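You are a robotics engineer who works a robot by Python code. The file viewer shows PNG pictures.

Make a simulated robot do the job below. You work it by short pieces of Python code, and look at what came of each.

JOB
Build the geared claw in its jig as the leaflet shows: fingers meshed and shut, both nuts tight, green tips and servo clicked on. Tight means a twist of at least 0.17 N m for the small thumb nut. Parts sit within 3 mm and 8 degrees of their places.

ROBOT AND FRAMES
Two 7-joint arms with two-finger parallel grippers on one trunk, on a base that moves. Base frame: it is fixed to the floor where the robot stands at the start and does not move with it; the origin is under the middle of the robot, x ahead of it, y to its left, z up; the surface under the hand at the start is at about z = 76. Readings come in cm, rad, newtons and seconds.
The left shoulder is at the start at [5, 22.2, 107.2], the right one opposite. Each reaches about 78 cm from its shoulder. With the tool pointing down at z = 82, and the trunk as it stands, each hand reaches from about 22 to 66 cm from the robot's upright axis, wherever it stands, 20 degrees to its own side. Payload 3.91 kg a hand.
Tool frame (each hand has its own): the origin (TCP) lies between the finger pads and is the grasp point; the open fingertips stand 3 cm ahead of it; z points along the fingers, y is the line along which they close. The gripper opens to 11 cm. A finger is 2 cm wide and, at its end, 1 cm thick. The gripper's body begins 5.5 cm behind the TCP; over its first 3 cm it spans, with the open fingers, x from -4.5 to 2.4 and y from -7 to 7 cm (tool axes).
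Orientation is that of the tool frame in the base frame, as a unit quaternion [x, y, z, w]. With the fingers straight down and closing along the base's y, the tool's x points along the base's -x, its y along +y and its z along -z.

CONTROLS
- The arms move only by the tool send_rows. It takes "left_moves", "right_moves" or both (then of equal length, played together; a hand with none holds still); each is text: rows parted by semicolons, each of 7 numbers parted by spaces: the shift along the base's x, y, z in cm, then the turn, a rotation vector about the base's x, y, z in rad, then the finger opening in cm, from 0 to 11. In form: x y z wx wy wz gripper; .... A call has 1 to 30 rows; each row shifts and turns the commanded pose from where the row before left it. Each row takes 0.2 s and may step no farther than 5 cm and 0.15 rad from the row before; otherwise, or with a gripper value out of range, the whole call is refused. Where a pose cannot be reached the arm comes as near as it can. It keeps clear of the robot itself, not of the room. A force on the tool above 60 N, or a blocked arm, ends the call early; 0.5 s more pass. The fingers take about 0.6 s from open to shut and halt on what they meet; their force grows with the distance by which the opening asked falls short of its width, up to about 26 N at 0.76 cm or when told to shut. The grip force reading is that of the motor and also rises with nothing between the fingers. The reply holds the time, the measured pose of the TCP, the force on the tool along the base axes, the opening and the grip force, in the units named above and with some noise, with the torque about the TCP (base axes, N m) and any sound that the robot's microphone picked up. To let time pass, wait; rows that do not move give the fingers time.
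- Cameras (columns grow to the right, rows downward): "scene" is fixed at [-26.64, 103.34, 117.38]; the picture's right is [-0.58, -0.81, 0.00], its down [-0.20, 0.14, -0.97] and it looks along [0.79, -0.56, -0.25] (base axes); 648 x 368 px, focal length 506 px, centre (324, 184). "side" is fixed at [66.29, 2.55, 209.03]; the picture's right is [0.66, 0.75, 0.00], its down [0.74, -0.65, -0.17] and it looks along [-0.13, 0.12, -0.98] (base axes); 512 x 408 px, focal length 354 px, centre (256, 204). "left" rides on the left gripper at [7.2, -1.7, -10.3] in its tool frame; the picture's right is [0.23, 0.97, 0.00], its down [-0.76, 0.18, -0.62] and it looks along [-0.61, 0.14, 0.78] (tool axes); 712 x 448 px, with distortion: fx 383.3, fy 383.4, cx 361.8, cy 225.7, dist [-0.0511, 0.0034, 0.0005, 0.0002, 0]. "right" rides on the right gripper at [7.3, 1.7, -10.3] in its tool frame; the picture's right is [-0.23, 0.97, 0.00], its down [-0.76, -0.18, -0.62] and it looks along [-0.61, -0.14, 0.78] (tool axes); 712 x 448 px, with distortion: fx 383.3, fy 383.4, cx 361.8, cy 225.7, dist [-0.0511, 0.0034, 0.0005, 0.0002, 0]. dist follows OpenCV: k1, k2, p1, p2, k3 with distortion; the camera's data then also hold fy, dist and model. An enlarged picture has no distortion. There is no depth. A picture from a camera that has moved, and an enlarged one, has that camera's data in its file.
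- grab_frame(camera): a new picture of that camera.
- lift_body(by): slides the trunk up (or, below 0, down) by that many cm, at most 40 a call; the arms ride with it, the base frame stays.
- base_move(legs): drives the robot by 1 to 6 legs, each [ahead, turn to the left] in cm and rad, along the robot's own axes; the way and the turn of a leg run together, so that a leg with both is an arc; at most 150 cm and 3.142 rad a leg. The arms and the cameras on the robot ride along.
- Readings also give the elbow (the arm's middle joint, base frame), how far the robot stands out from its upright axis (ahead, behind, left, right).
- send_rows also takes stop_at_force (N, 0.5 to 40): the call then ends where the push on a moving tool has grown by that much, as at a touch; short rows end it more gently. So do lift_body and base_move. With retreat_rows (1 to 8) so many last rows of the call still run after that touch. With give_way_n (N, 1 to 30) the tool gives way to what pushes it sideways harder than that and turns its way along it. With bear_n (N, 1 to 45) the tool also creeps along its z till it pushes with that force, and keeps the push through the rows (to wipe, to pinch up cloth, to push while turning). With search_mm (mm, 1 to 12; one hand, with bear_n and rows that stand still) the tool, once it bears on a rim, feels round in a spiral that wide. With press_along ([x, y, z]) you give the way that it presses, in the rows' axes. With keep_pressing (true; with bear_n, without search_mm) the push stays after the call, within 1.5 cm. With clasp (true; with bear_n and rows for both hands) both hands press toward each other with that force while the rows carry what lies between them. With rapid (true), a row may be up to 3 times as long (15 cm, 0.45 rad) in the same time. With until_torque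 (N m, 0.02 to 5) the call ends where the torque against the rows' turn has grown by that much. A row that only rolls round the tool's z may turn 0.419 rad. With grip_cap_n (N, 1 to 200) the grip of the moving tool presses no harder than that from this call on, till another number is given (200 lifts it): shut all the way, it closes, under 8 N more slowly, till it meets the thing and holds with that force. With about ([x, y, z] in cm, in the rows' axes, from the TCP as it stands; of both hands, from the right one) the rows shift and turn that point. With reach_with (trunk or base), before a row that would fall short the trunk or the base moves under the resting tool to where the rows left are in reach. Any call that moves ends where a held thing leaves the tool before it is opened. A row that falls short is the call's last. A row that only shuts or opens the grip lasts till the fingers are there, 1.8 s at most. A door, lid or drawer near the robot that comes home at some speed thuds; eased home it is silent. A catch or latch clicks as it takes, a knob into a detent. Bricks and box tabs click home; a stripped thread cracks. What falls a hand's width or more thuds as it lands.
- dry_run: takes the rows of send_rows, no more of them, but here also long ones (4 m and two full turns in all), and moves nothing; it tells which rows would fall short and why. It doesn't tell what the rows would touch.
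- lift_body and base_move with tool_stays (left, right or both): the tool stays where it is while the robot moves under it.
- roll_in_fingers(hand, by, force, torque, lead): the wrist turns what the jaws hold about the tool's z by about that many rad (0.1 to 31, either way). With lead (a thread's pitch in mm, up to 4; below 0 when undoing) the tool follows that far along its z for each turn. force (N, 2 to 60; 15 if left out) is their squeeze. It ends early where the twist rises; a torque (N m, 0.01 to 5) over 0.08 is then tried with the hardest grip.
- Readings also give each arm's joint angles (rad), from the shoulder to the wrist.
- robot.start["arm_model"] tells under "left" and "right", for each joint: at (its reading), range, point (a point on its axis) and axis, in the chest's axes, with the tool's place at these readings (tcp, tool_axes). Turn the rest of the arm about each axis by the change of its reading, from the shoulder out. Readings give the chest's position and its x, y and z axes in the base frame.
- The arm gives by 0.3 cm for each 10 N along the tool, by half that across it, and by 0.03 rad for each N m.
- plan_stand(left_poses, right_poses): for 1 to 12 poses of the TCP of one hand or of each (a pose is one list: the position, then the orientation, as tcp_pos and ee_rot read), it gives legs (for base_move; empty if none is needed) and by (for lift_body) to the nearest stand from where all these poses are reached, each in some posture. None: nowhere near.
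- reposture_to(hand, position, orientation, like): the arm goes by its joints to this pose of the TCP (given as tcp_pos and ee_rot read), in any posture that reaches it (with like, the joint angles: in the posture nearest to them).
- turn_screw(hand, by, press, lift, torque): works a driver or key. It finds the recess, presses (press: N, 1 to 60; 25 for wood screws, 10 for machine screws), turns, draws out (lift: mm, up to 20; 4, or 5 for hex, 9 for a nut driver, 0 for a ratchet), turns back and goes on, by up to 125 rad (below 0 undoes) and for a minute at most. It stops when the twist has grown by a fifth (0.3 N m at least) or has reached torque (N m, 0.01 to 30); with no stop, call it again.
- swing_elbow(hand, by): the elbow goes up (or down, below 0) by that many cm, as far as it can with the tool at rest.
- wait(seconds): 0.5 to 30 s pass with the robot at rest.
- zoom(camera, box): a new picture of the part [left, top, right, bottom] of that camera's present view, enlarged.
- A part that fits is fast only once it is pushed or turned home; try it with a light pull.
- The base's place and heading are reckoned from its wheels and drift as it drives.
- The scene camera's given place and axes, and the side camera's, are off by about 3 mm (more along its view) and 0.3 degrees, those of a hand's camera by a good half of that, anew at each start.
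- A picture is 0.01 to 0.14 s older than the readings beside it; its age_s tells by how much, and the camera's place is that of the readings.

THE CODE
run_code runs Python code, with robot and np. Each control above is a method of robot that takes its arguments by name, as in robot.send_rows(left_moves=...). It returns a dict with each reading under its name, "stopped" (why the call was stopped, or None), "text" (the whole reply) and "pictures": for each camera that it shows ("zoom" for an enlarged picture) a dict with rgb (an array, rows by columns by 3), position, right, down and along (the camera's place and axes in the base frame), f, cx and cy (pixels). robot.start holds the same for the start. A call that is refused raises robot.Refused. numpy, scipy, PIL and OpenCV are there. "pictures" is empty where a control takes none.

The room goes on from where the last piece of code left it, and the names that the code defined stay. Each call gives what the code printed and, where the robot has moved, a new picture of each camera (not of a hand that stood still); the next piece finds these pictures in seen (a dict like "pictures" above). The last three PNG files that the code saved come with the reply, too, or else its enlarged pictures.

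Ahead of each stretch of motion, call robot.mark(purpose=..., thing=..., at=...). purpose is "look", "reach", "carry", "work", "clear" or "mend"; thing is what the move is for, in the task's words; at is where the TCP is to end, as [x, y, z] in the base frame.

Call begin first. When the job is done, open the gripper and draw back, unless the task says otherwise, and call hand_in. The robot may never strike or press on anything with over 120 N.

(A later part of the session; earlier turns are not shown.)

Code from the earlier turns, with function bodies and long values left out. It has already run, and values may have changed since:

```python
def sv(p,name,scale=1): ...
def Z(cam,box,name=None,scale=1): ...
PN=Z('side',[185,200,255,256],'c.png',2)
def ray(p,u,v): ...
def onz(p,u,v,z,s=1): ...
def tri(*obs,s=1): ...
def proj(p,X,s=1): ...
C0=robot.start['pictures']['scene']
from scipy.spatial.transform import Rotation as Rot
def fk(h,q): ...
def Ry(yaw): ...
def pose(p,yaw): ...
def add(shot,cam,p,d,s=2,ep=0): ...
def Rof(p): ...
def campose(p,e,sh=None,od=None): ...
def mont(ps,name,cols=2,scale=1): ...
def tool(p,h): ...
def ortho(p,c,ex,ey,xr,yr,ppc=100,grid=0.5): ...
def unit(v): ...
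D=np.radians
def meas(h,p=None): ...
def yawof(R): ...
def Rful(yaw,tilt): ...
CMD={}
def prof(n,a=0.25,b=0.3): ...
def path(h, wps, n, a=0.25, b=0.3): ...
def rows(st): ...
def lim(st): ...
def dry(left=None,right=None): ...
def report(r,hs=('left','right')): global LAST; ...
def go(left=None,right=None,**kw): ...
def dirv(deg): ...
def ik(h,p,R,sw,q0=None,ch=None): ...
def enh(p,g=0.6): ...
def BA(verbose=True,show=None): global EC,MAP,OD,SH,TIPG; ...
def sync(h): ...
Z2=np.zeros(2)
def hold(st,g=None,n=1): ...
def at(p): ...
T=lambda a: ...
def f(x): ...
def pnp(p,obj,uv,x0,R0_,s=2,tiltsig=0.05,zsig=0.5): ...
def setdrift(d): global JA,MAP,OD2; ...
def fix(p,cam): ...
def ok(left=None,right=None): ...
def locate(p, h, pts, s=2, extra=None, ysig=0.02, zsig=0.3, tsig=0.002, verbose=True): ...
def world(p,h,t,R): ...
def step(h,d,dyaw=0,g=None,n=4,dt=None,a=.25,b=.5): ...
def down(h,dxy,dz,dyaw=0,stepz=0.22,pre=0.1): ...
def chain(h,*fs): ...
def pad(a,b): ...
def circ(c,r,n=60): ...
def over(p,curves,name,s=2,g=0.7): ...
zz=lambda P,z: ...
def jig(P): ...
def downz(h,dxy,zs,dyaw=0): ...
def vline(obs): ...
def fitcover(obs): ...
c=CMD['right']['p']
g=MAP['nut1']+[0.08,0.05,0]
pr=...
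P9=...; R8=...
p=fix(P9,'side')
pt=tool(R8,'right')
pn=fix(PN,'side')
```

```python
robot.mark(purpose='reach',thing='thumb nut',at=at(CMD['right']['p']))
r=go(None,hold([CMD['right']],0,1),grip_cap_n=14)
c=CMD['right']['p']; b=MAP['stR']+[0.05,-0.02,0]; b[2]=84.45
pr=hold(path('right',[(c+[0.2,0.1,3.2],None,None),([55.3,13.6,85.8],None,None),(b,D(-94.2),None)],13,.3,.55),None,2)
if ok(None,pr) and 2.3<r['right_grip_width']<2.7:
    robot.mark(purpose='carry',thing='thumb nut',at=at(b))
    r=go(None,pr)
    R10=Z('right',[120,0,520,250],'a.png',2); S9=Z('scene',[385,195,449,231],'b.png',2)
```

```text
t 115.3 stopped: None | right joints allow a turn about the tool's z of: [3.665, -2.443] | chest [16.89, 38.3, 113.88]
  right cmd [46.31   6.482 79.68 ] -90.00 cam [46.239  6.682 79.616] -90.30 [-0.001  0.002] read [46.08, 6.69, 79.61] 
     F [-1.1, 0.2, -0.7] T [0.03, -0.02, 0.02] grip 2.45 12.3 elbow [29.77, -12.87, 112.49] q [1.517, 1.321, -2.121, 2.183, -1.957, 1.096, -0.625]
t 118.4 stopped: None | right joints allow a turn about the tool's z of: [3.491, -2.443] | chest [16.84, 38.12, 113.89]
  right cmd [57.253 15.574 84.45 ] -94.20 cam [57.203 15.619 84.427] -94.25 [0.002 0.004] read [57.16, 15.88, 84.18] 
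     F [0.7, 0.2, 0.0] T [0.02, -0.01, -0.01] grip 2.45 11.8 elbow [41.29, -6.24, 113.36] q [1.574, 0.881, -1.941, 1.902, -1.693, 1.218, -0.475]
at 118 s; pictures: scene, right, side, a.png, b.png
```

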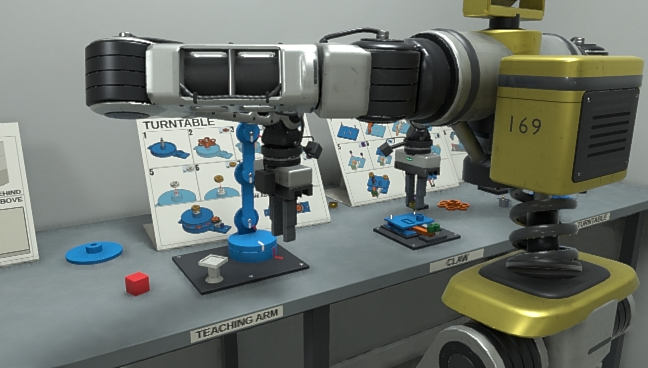

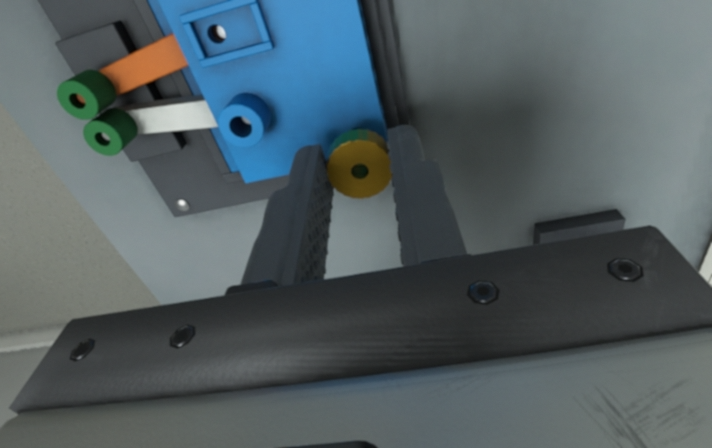

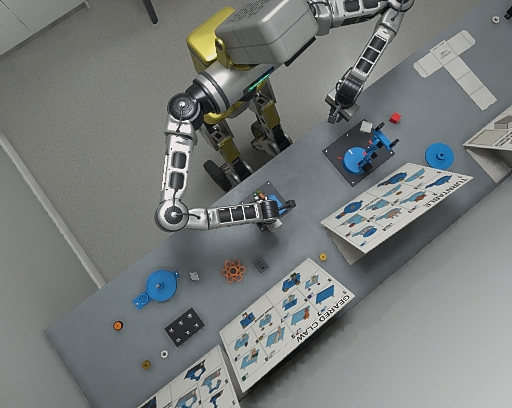

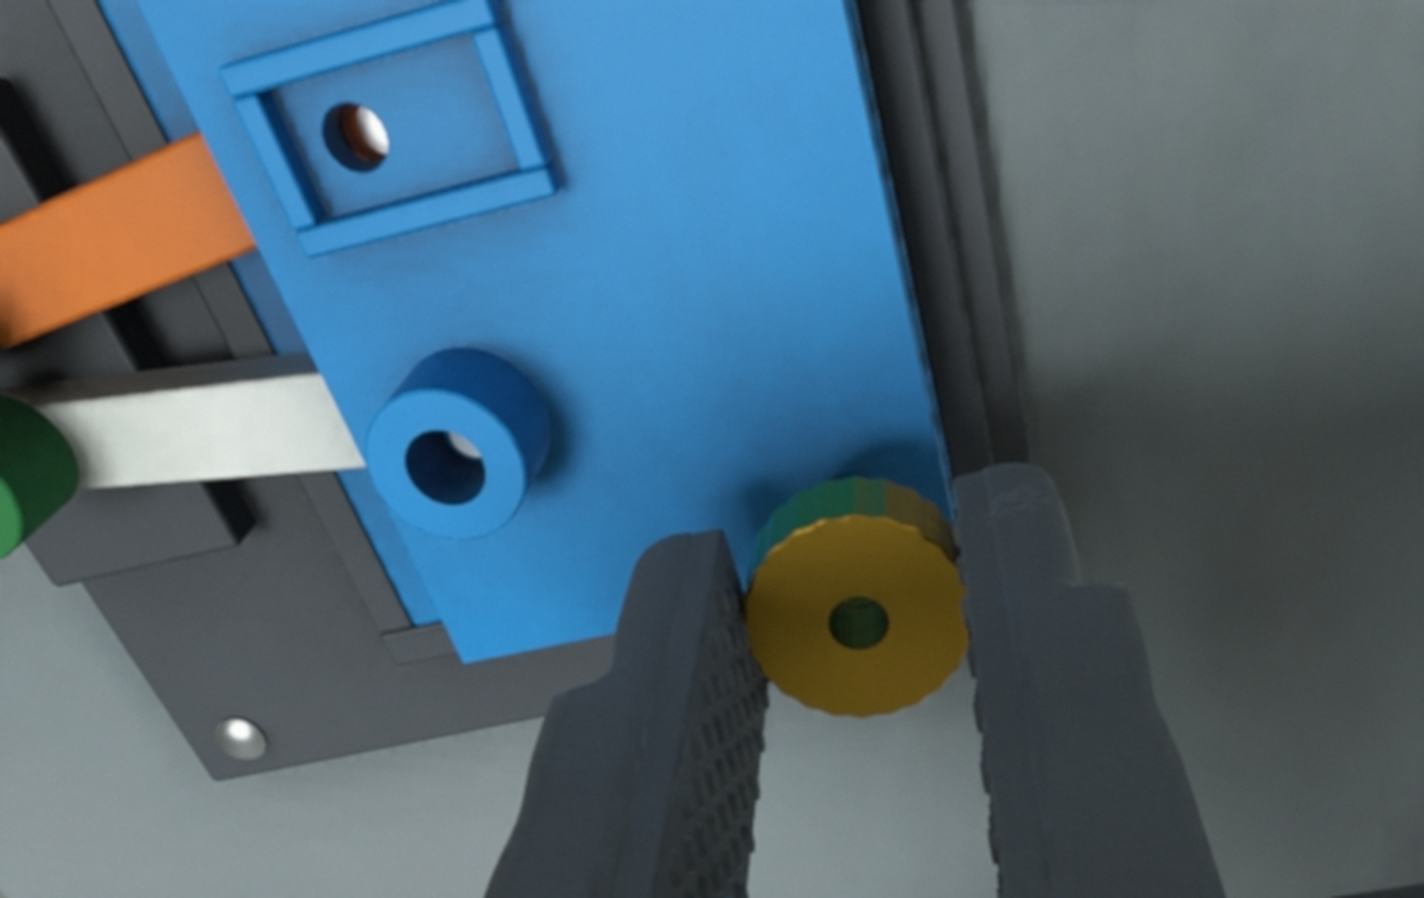

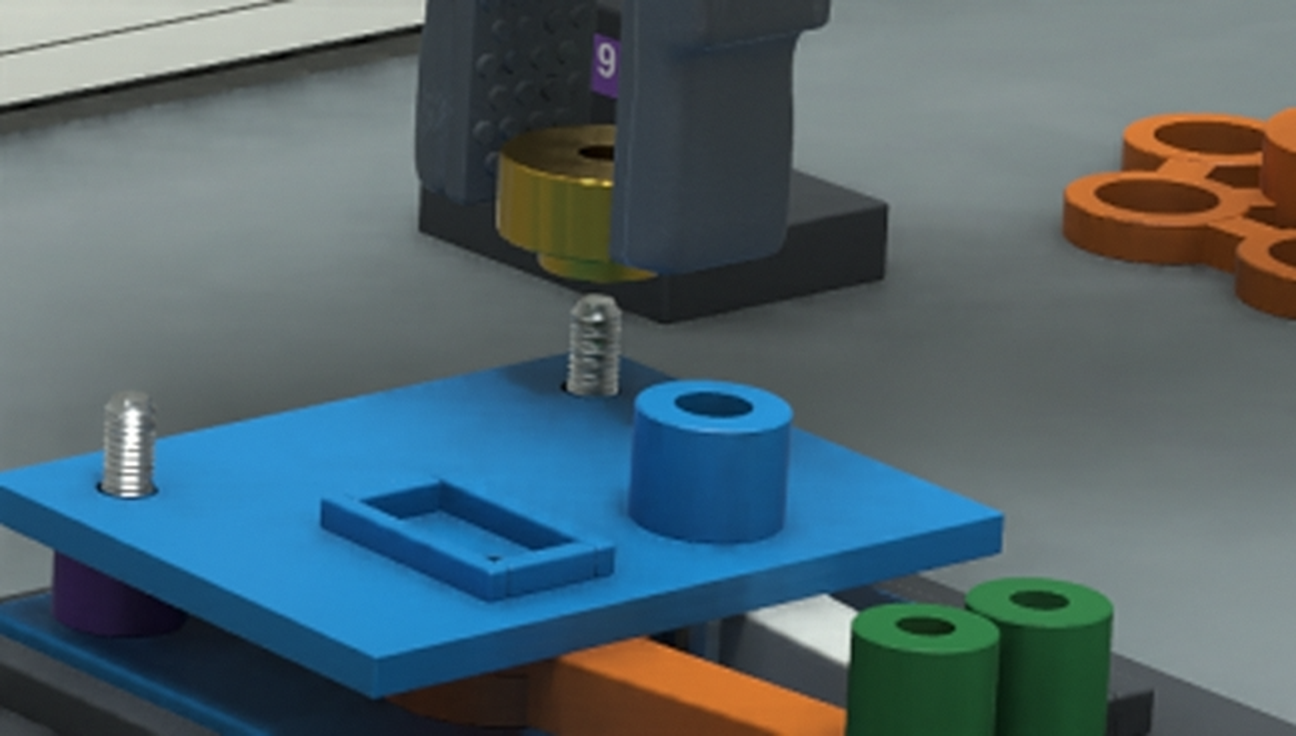

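```python
t,R,x=locate(R10,'right',dict(kb=(445,467),ksh=(355,137),k1=(463,664),po1=(219,69),po3=(556,193),po4=(307,258),jnr=(215,781),dfr=(238,543)))
w=world(R10,'right',t,R); sc=fix(S9,'scene')
H,e=tri((w,859,623),(sc,605,153),s=2); d=MAP['stR']-H-1.42*R[:,2]; print(H,e,'in tool',R.T@(H-t),'to stud',d)
print(proj(sc,MAP['stR'],2),'obs 596,298', 'cam-cmd',t-CMD['right']['p'])
```

```text
locate: off [-0.026 -0.019 -0.212] [0.009 0.061 0.121] res [-0.6  2.3  1.   1.1  2.4  1.3  1.8  2.7 -1.8 -3.8 -0.1 -2.4 -0.2 -0.2 -2.8 -1.2 -0.7  0.1  0.5  0.1]
[57.2   15.581 82.131] [0.015952823597123897, 0.01595282359711874] in tool [-0.027  0.024  2.084] to stud [ 0.002  0.007 -0.406]
[[595.387 298.833]] obs 596,298 cam-cmd [-0.075  0.026 -0.235]
at 118 s; pictures: none, as the robot has not moved
```

```python
pr=downz('right',[-0.04,-0.03],[0.15,0.3,0.45,0.6,0.72,0.84,0.96,1.08,1.2,1.32,1.44,1.56])
robot.mark(purpose='carry',thing='thumb nut',at=at(pr[7]['p']))
r=go(None,pr,stop_at_force=4)
R10=Z('right',[120,0,520,250],'a.png',2); S9=Z('scene',[385,195,449,231],'b.png',2)
```

```text
t 120.1 stopped: stopped in row 6 (right hand): the force on the tool changed by as much as was asked; the commanded pose now lies on the row's line, as far along as the tool got | right joints allow a turn about the tool's z of: [3.491, -2.443] / stopped in row 6 (right hand): the force on the tool changed by as much as was asked; the commanded pose now lies on the row's line, as far along as the tool got | chest [16.85, 38.12, 113.89]
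  right cmd [57.213 15.544 82.89 ] -94.20 cam [57.202 15.684 83.739] -94.30 [0.001 0.005] read [57.15, 15.77, 83.68] 
     F [-0.3, 0.2, -0.1] T [0.02, -0.02, -0.02] grip 2.45 12.2 elbow [41.05, -6.45, 112.9] q [1.56, 0.88, -1.944, 1.897, -1.703, 1.21, -0.475]
at 120 s; pictures: scene, right, side, a.png, b.png
```

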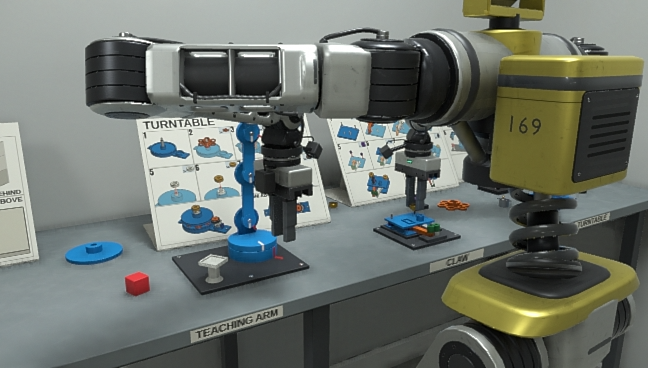

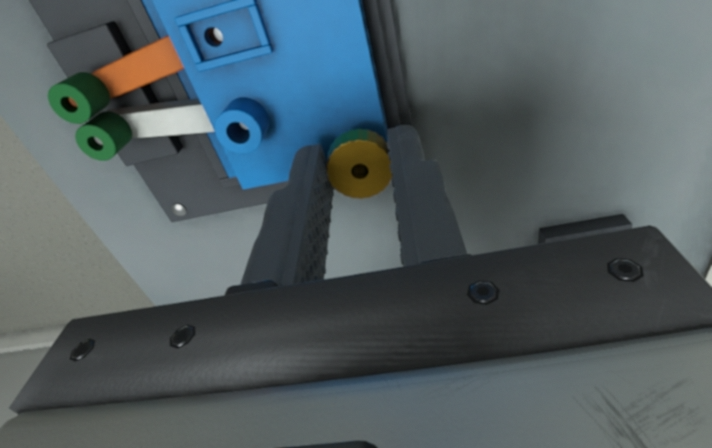

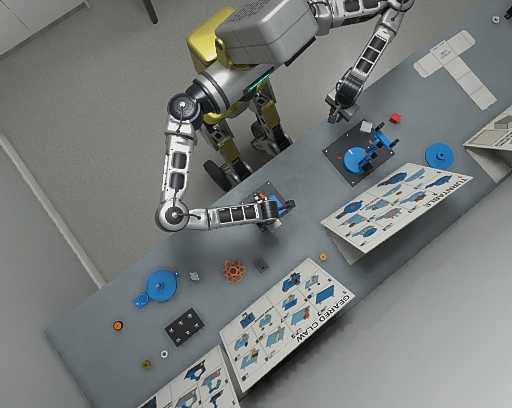

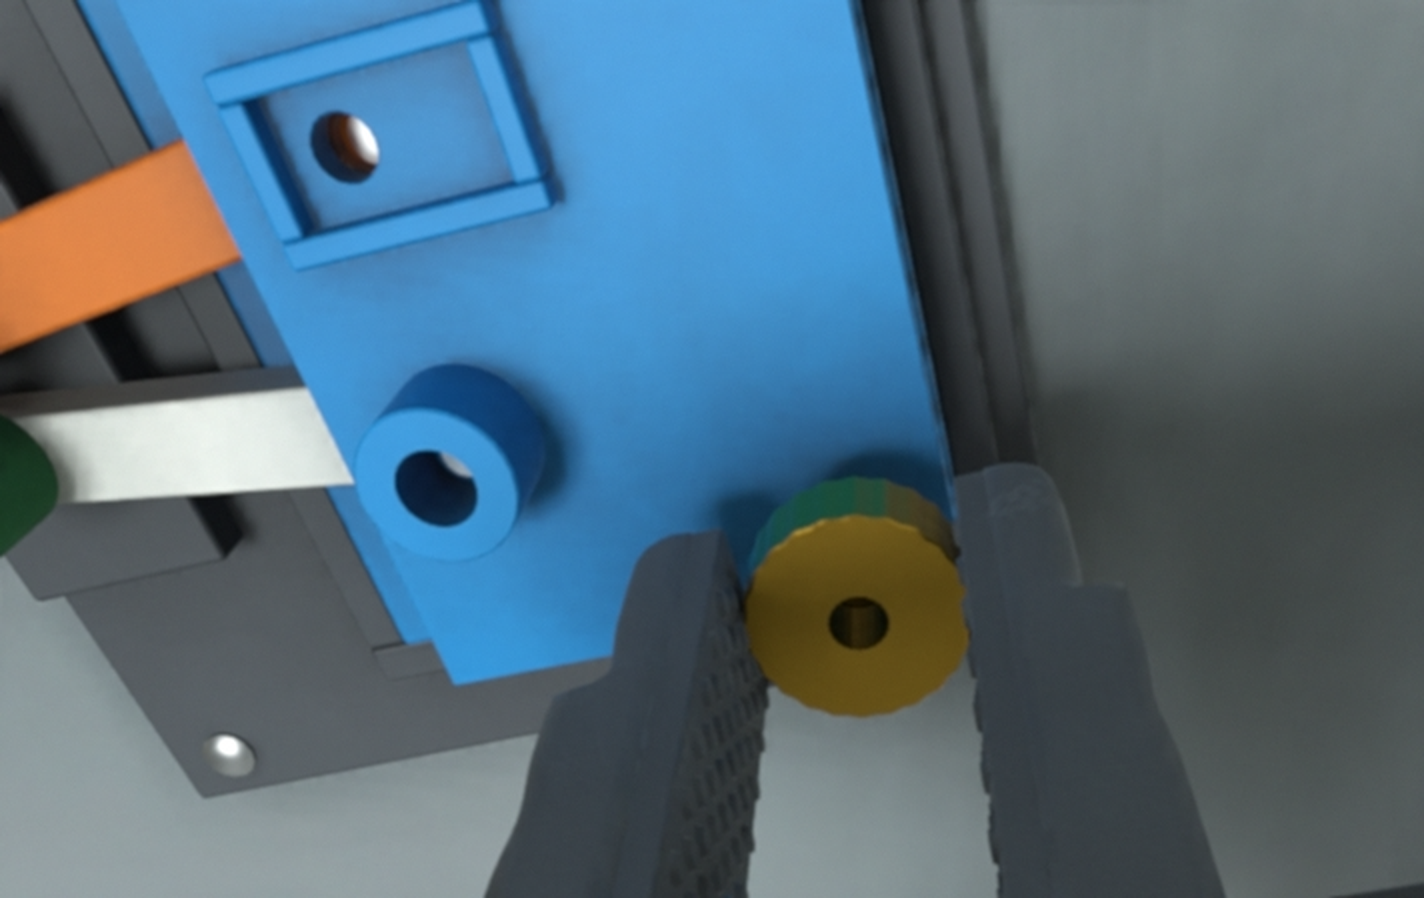

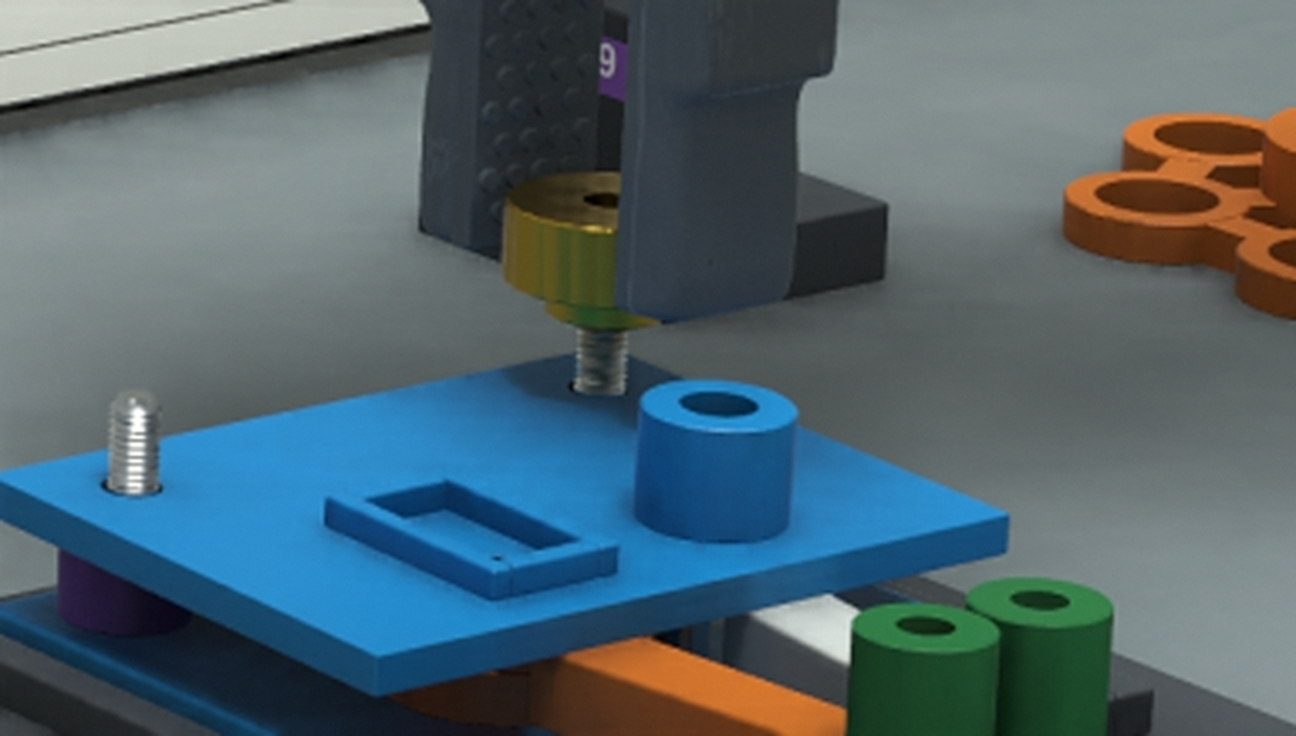

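```python
sync('right')
robot.mark(purpose='work',thing='thumb nut',at=at(CMD['right']['p']))
r=robot.send_rows(right_moves='; '.join('0 0 0 0 0 %.3f 0'%-a for a in [0,0.1,0.2]+[0.28]*9+[0.18]),bear_n=4,until_torque=0.15)
CMD['right']['yaw']-=3.0; sync('right'); report(r,['right'])
R10=Z('right',[120,0,520,250],'a.png',2); S9=Z('scene',[385,195,449,231],'b.png',2)
```

```text
t 123.2 stopped: None | right joints allow a turn about the tool's z of: [0.524, -5.411] | chest [16.82, 38.14, 113.89]
  right cmd [57.076 15.671 83.259] -266.28 cam [57.076 15.671 83.259] 93.72 [ 0.    -0.004] read [57.06, 15.73, 83.09] 
     F [-1.1, 0.4, 2.9] T [0.05, 0.0, 0.02] grip 2.45 12.0 elbow [40.6, -6.4, 109.45] q [1.349, 0.906, -1.696, 1.887, -1.801, 1.333, 2.505]
at 123 s; pictures: scene, right, side, a.png, b.png
```

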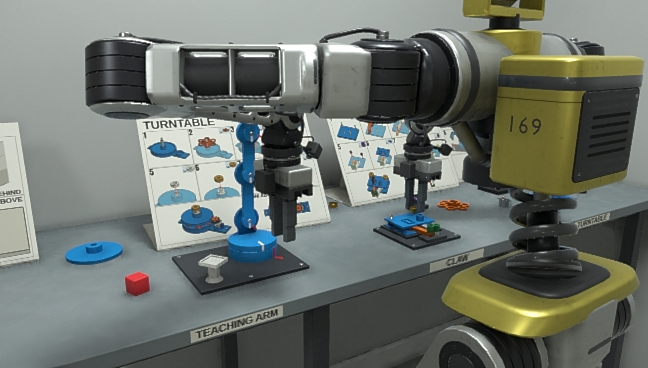

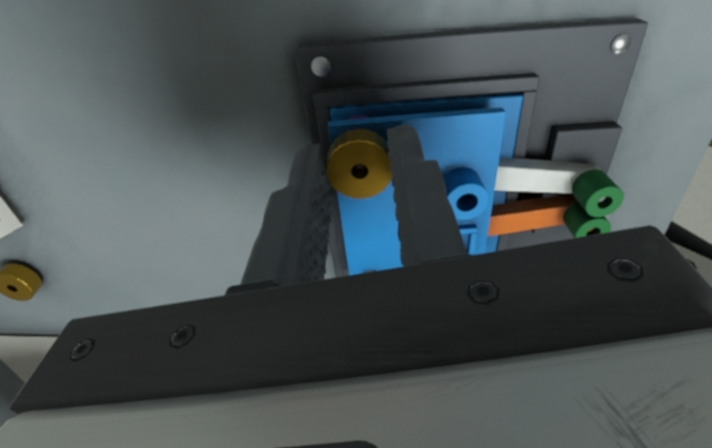

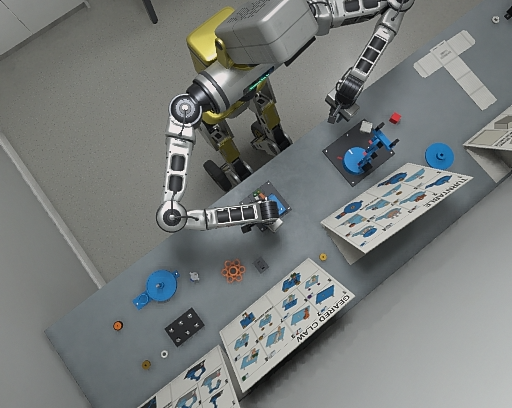

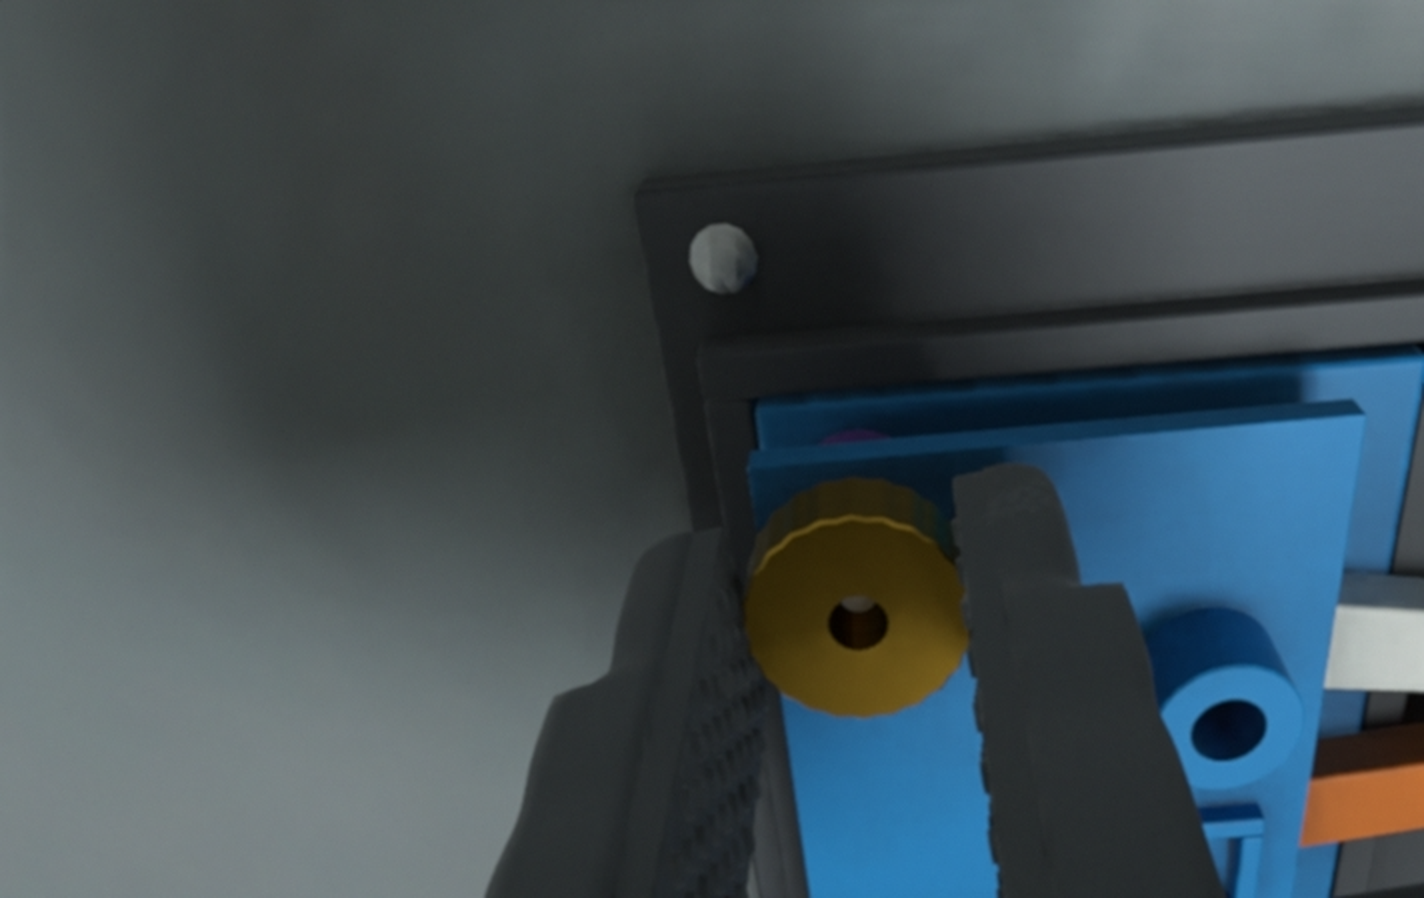

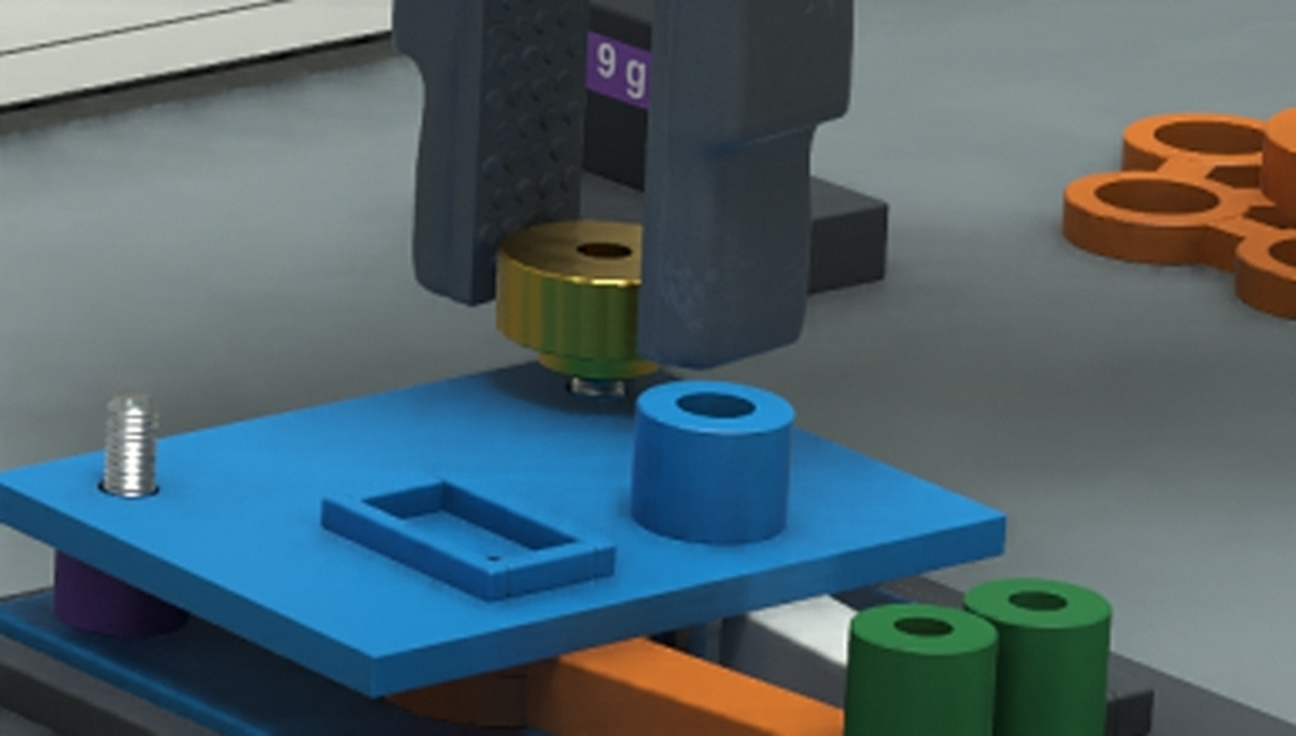

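```python
robot.mark(purpose='work',thing='thumb nut',at=at(CMD['right']['p']-[0,0,.33]))
robot.send_rows(right_moves='0 0 0 0 0 0 2.1',grip_cap_n=200)
r=robot.roll_in_fingers(hand='right',by=31,force=15,torque=0.25,lead=1.0)
CMD['right']['g']=r['right_grip_width']; CMD['right']['yaw']=D(-94.2)-(r['right_joint angles'][6]+0.475); sync('right'); report(r,['right'])
R10=Z('right',[120,0,520,250],'a.png',2); S9=Z('scene',[385,195,449,231],'b.png',2)
```

```text
t 183.2 stopped: the twist at the wrist rose to the torque asked for | fingers rolled: 23.038 / strokes: 10 / stopped: the twist at the wrist rose to the torque asked for | chest [16.84, 38.12, 113.9]
  right cmd [57.057 15.604 82.582] -149.90 cam [57.057 15.604 82.582] -149.90 [-0.007 -0.002] read [57.14, 15.63, 82.7] 
     F [-0.1, -0.2, -0.5] T [-0.02, -0.01, -0.01] grip 3.85 0.1 elbow [37.94, -5.77, 102.27] q [0.92, 0.862, -1.166, 1.878, -1.988, 1.593, 0.382]
at 183 s; pictures: scene, right, side, a.png, b.png
```

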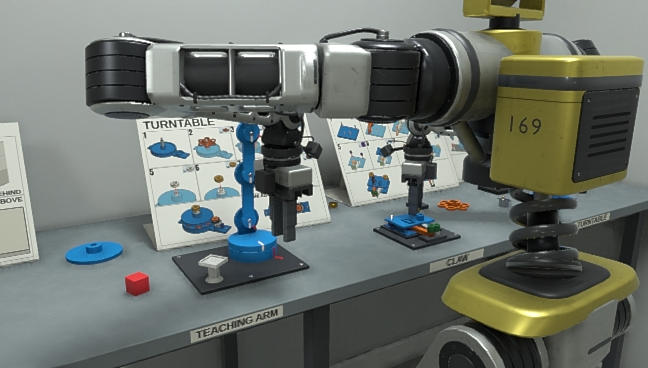

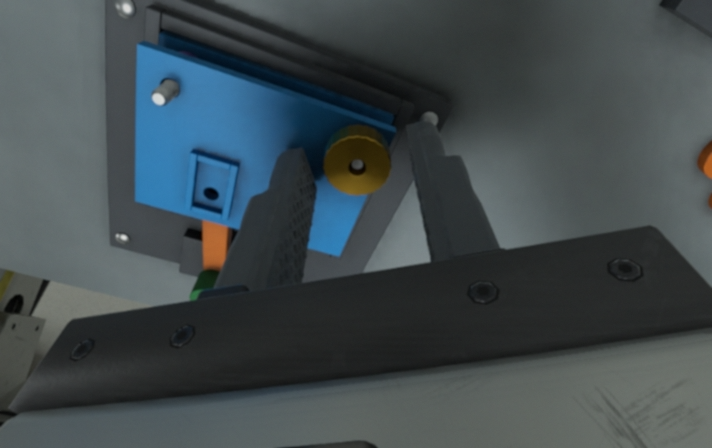

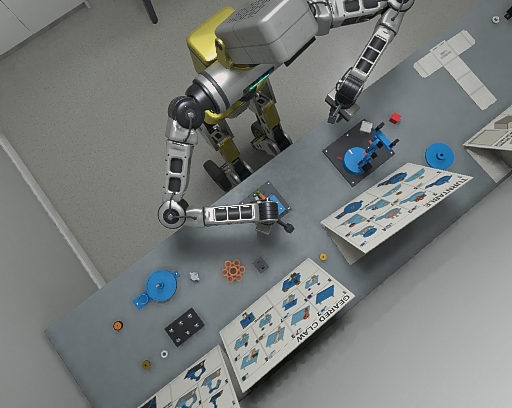

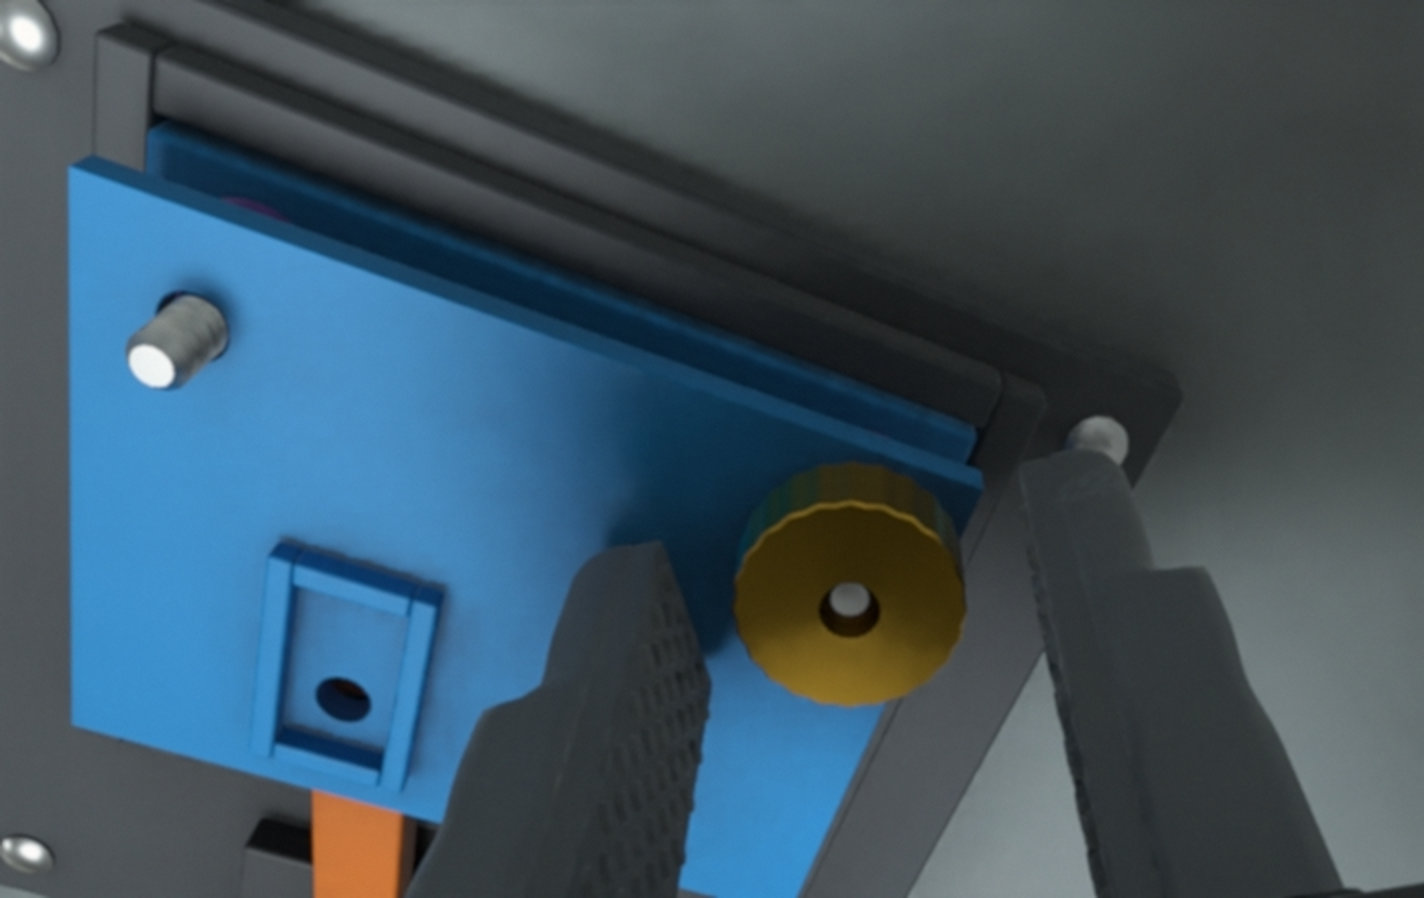

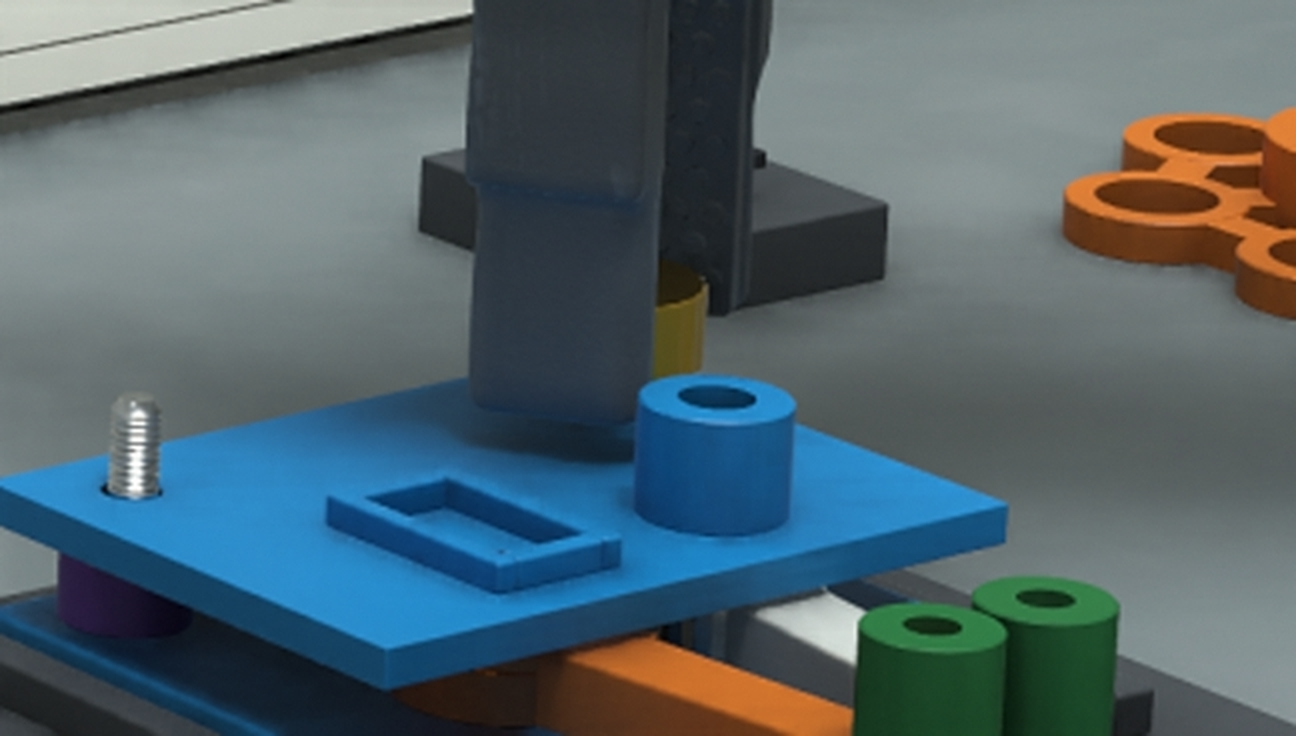

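```python
A1=Z('side',[305,212,405,305],'a.png',2); A2=Z('scene',[270,98,400,232],'b.png',2); A3=Z('scene',[240,140,348,250],'c.png',2)
```

```text
at 183 s; pictures: a.png, b.png, c.png
```

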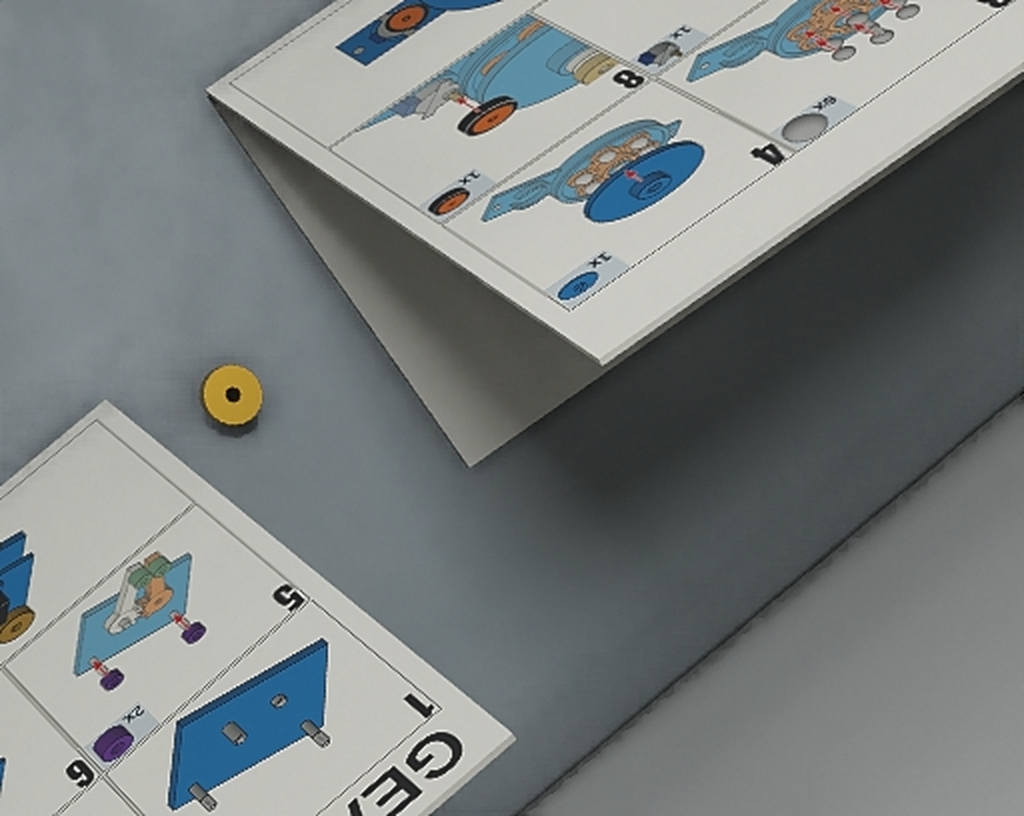

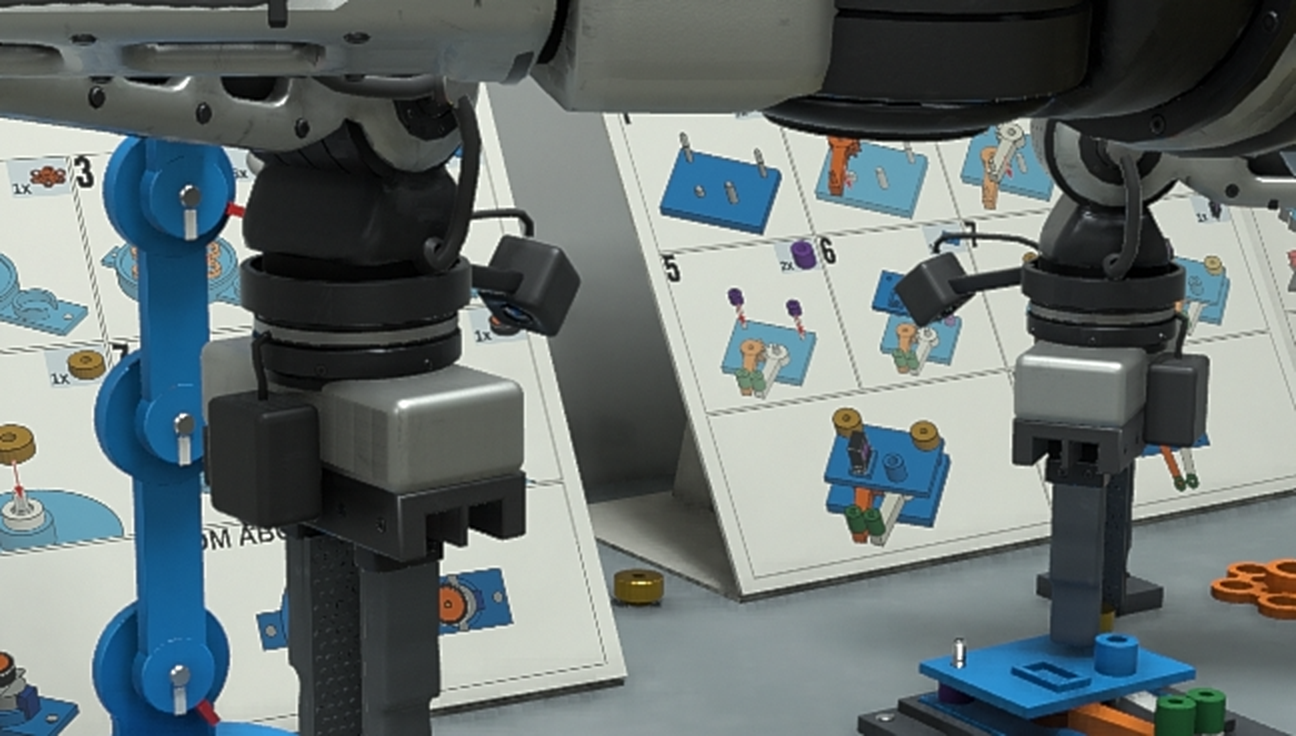

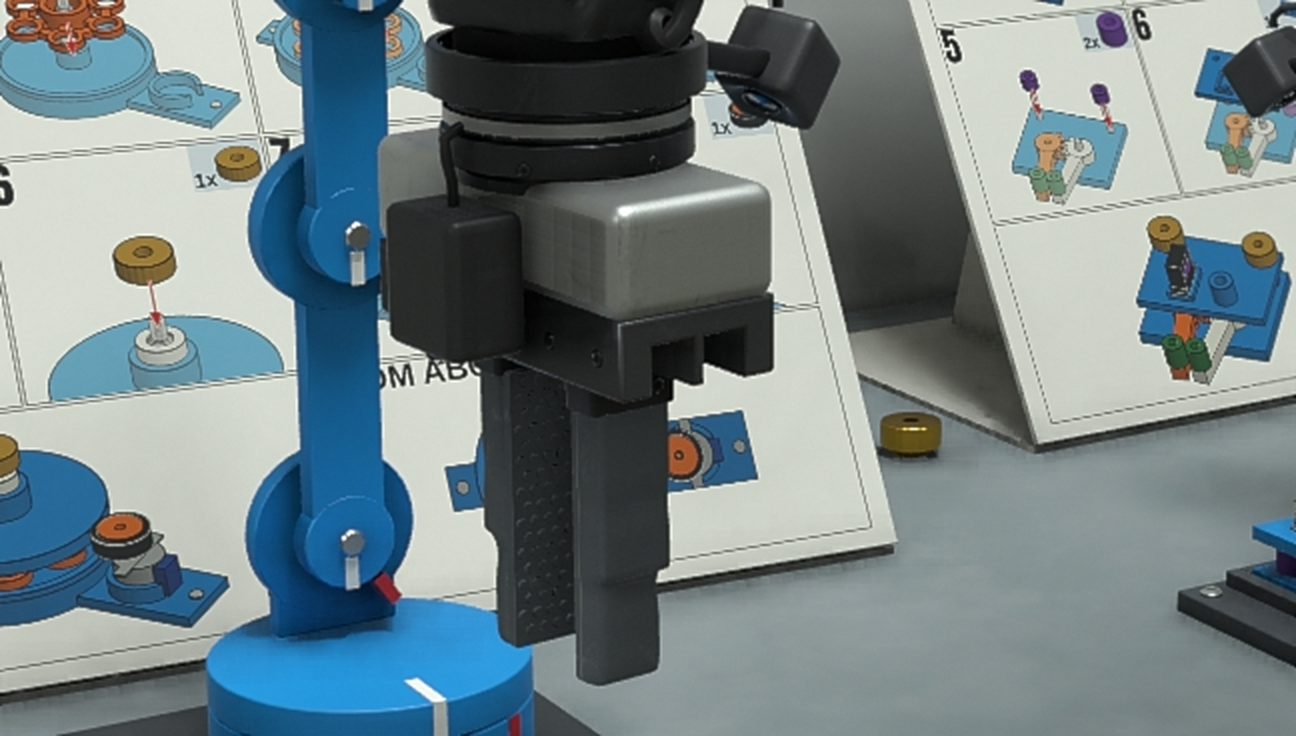

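```python
a1=fix(A1,'side'); a2=fix(A2,'scene'); c0=fix(C0,'scene')
cBL,e1=tri((a1,106,401),(a2,741,595),s=2); tBR,e2=tri((a1,206,91),(a2,627,677),s=2)
cTL,e3=tri((a1,513/2,737/2),(c0,322.7,106.2)); tTR,e4=tri((a1,602/2,360/2),(c0,305.3,111))
print(cBL,e1,cTL,e3,tBR,e2,tTR,e4,MAP['nut2'])
t,R=meas('left'); t=t+[0.2,-0.25,0.1]; a3=fix(A3,'scene')
print('body corners',proj(a3,np.array([[-2.4,5.3,-5.5],[2.4,5.3,-5.5],[-2.4,5.3,-10.5],[-2.4,-5.3,-10.5],[-4.5,1.7,-6],[-4.5,-1.7,-9.7]])@R.T+t,2).round())
def boxpts(lo,hi,st=0.5):
    g=np.stack(np.meshgrid(*[np.linspace(a,b,int((b-a)/st)+2) for a,b in zip(lo,hi)]),-1).reshape(-1,3)
    return g[(np.isclose(g,lo)|np.isclose(g,hi)).any(1)]
ang=np.linspace(0,6.28,30)
BODY=np.vstack([boxpts([-2.4,-5.6,-10.6],[2.4,5.6,-5.5]),boxpts([-4.5,-1.9,-10],[-2.4,1.9,-5.8]),boxpts([-1.2,-3.4,-5.5],[1.2,3.4,3]),boxpts([5.5,0,-13.5],[10,4,-9]),
  np.array([[4*np.cos(a),4*np.sin(a),z] for a in ang for z in np.arange(-15,-10,0.5)]),np.array([[5.5*np.cos(a),5.5*np.sin(a),z] for a in ang for z in np.arange(-23,-15,0.5)])])
def rectdist(P,B,T,side):
    u=unit(T-B); L=np.linalg.norm(T-B); v=unit(np.cross([0,0,1],u))*side; n=np.cross(u,v); d=P-B
    a=d@u;b=d@v; return np.sqrt((a-np.clip(a,0,L))**2+(b-np.clip(b,0,42))**2+(d@n)**2).min()
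NC=zz(MAP['nut2'],77.0)
def lean(yaw,al): return (Rot.from_rotvec([0,0,D(yaw)]).as_matrix()@np.array([0,-D(al),0]))[:2]
for al in(15,20,25,30):
    for yw in(-20,-10,-5,0,8):
        R=Rful(D(yw),lean(yw,al)); t=NC-R@[0,0,2.55]; P=BODY@R.T+t; s=ik('right',t,R,D(-20))
        print(al,yw,'claw %.1f turn %.1f'%(rectdist(P,cBL,cTL,-1),rectdist(P,tBR,tTR,1)),None if s is None else (s[0].round(2),round(s[1],2)))
```

```text
[77.712 18.401 76.497] [0.032572681234302736, 0.03257268123430489] [ 92.779  17.522 102.505] [0.015617944928413237, 0.01561794492841219] [70.984 30.667 76.463] [0.030075688415268316, 0.03007568841527411] [ 85.835  28.447 102.505] [0.17275397209498158, 0.17275397209497112] [80.997 22.399 77.41 ]
body corners [[608. 397.]
 [768. 363.]
 [604. 192.]
 [372. 121.]
 [452. 360.]
 [374. 186.]]
15 -20 claw 0.8 turn 0.2 (array([ 1.19,  0.11, -1.27,  0.59, -2.18,  1.21, -2.31]), np.float64(0.51))
15 -10 claw 0.8 turn 1.0 (array([ 1.18,  0.15, -1.27,  0.64, -2.15,  1.19, -2.48]), np.float64(0.52))
15 -5 claw 0.8 turn 1.3 (array([ 1.18,  0.17, -1.26,  0.66, -2.13,  1.18, -2.57]), np.float64(0.43))
15 0 claw 0.7 turn 1.5 (array([ 1.18,  0.18, -1.26,  0.67, -2.11,  1.17, -2.67]), np.float64(0.33))
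15 8 claw 0.5 turn 1.7 (array([ 1.18,  0.2 , -1.25,  0.67, -2.07,  1.16, -2.83]), np.float64(0.17))
20 -20 claw 0.9 turn 0.1 (array([ 1.15,  0.18, -1.28,  0.76, -2.29,  1.2 , -2.18]), np.float64(0.57))
20 -10 claw 0.8 turn 0.9 (array([ 1.14,  0.23, -1.27,  0.81, -2.25,  1.17, -2.36]), np.float64(0.61))
20 -5 claw 0.8 turn 1.3 (array([ 1.14,  0.24, -1.26,  0.83, -2.23,  1.15, -2.46]), np.float64(0.54))
20 0 claw 0.7 turn 1.5 (array([ 1.13,  0.26, -1.26,  0.84, -2.2 ,  1.13, -2.56]), np.float64(0.44))
20 8 claw 0.4 turn 1.9 (array([ 1.13,  0.28, -1.25,  0.84, -2.15,  1.11, -2.73]), np.float64(0.27))
25 -20 claw 0.9 turn 0.0 (array([ 1.12,  0.22, -1.29,  0.88, -2.4 ,  1.19, -2.08]), np.float64(0.46))
25 -10 claw 0.8 turn 0.9 (array([ 1.1 ,  0.28, -1.27,  0.94, -2.36,  1.13, -2.26]), np.float64(0.5))
25 -5 claw 0.8 turn 1.3 (array([ 1.1 ,  0.3 , -1.26,  0.96, -2.33,  1.11, -2.36]), np.float64(0.53))
25 0 claw 0.7 turn 1.6 (array([ 1.09,  0.32, -1.26,  0.97, -2.3 ,  1.08, -2.47]), np.float64(0.53))
25 8 claw 0.4 turn 2.1 (array([ 1.09,  0.34, -1.24,  0.97, -2.23,  1.04, -2.65]), np.float64(0.35))
30 -20 claw 1.0 turn 0.0 (array([ 1.08,  0.26, -1.29,  0.98, -2.52,  1.17, -1.99]), np.float64(0.34))
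30 -10 claw 0.9 turn 0.9 (array([ 1.07,  0.32, -1.28,  1.04, -2.47,  1.1 , -2.17]), np.float64(0.39))
30 -5 claw 0.8 turn 1.3 (array([ 1.06,  0.34, -1.27,  1.06, -2.44,  1.07, -2.27]), np.float64(0.42))
30 0 claw 0.7 turn 1.7 (array([ 1.05,  0.36, -1.26,  1.07, -2.4 ,  1.03, -2.38]), np.float64(0.46))
30 8 claw 0.4 turn 2.2 (array([ 1.05,  0.39, -1.24,  1.07, -2.33,  0.98, -2.57]), np.float64(0.44))
at 183 s; pictures: none, as the robot has not moved
```

```python
BODY=np.vstack([boxpts([-2.4,-5.7,-10.6],[2.4,5.7,-5.5]),boxpts([-4.5,-1.9,-10],[-2.4,1.9,-5.8]),boxpts([-1.2,-3.3,-5.5],[1.2,3.3,0.5]),boxpts([-1,-2.85,0.5],[1,2.85,3]),boxpts([5.5,0,-13.5],[10,4,-9]),
  np.array([[4*np.cos(a),4*np.sin(a),z] for a in ang for z in np.arange(-15,-10,0.5)]),np.array([[5.5*np.cos(a),5.5*np.sin(a),z] for a in ang for z in np.arange(-23,-15,0.5)])])
def clear(st):
    o=[]
    for s in st:
        P=BODY@Rful(s['yaw'],s['tilt']).T+s['p']; o.append((rectdist(P,cBL,cTL,-1),rectdist(P,tBR,tTR,1)))
    return np.array(o).min(0)
TN=lean(0,25); RN=Rful(0,TN)
# centre of the pads' end edge 0.65 above the bench, right under the nut's axis
tN=zz(MAP['nut2'],76.68)+[-0.1,0,0]-RN@[0,0,3.02]; print(tN)
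c=CMD['right']['p']; h=tN+[-1.7,0,2.5]
pr=hold(path('right',[(c+[0,0,2.4],CMD['right']['yaw'],None,Z2),([67,20.3,86.3],None,None),(h+[-3,0,2],0.0,3.5,TN),(h,None,None)],29,.12,.25),None,1)
print(clear(pr+[dict(pr[-1],p=tN)]),lim(pr))
if ok(None,pr+[dict(pr[-1],p=tN)]):
    robot.mark(purpose='reach',thing='second thumb nut',at=at(tN))
    r=go(None,pr)
    R8=Z('right',[250,70,450,196],'a.png',2); S9=Z('scene',[300,150,408,221],'b.png',2)
```

```text
[79.621 22.399 79.417]
[0.767 1.521] (np.float64(1.35), np.float64(0.138))
Traceback (most recent call last):
  File "code84", line 15, in <module>
    if ok(None,pr+[dict(pr[-1],p=tN)]):
       ~~^^^^^^^^^^^^^^^^^^^^^^^^^^^^^
  File "code41", line 4, in ok
    L=[lim(s) for s in(left,right) if s]; t=robot.dry_run(**kw)['text']
                                            ~~~~~~~~~~~~~^^^^^^
Refused: the rows must be a list of 1 to 30 entries
at 183 s; pictures: none, as the robot has not moved
```

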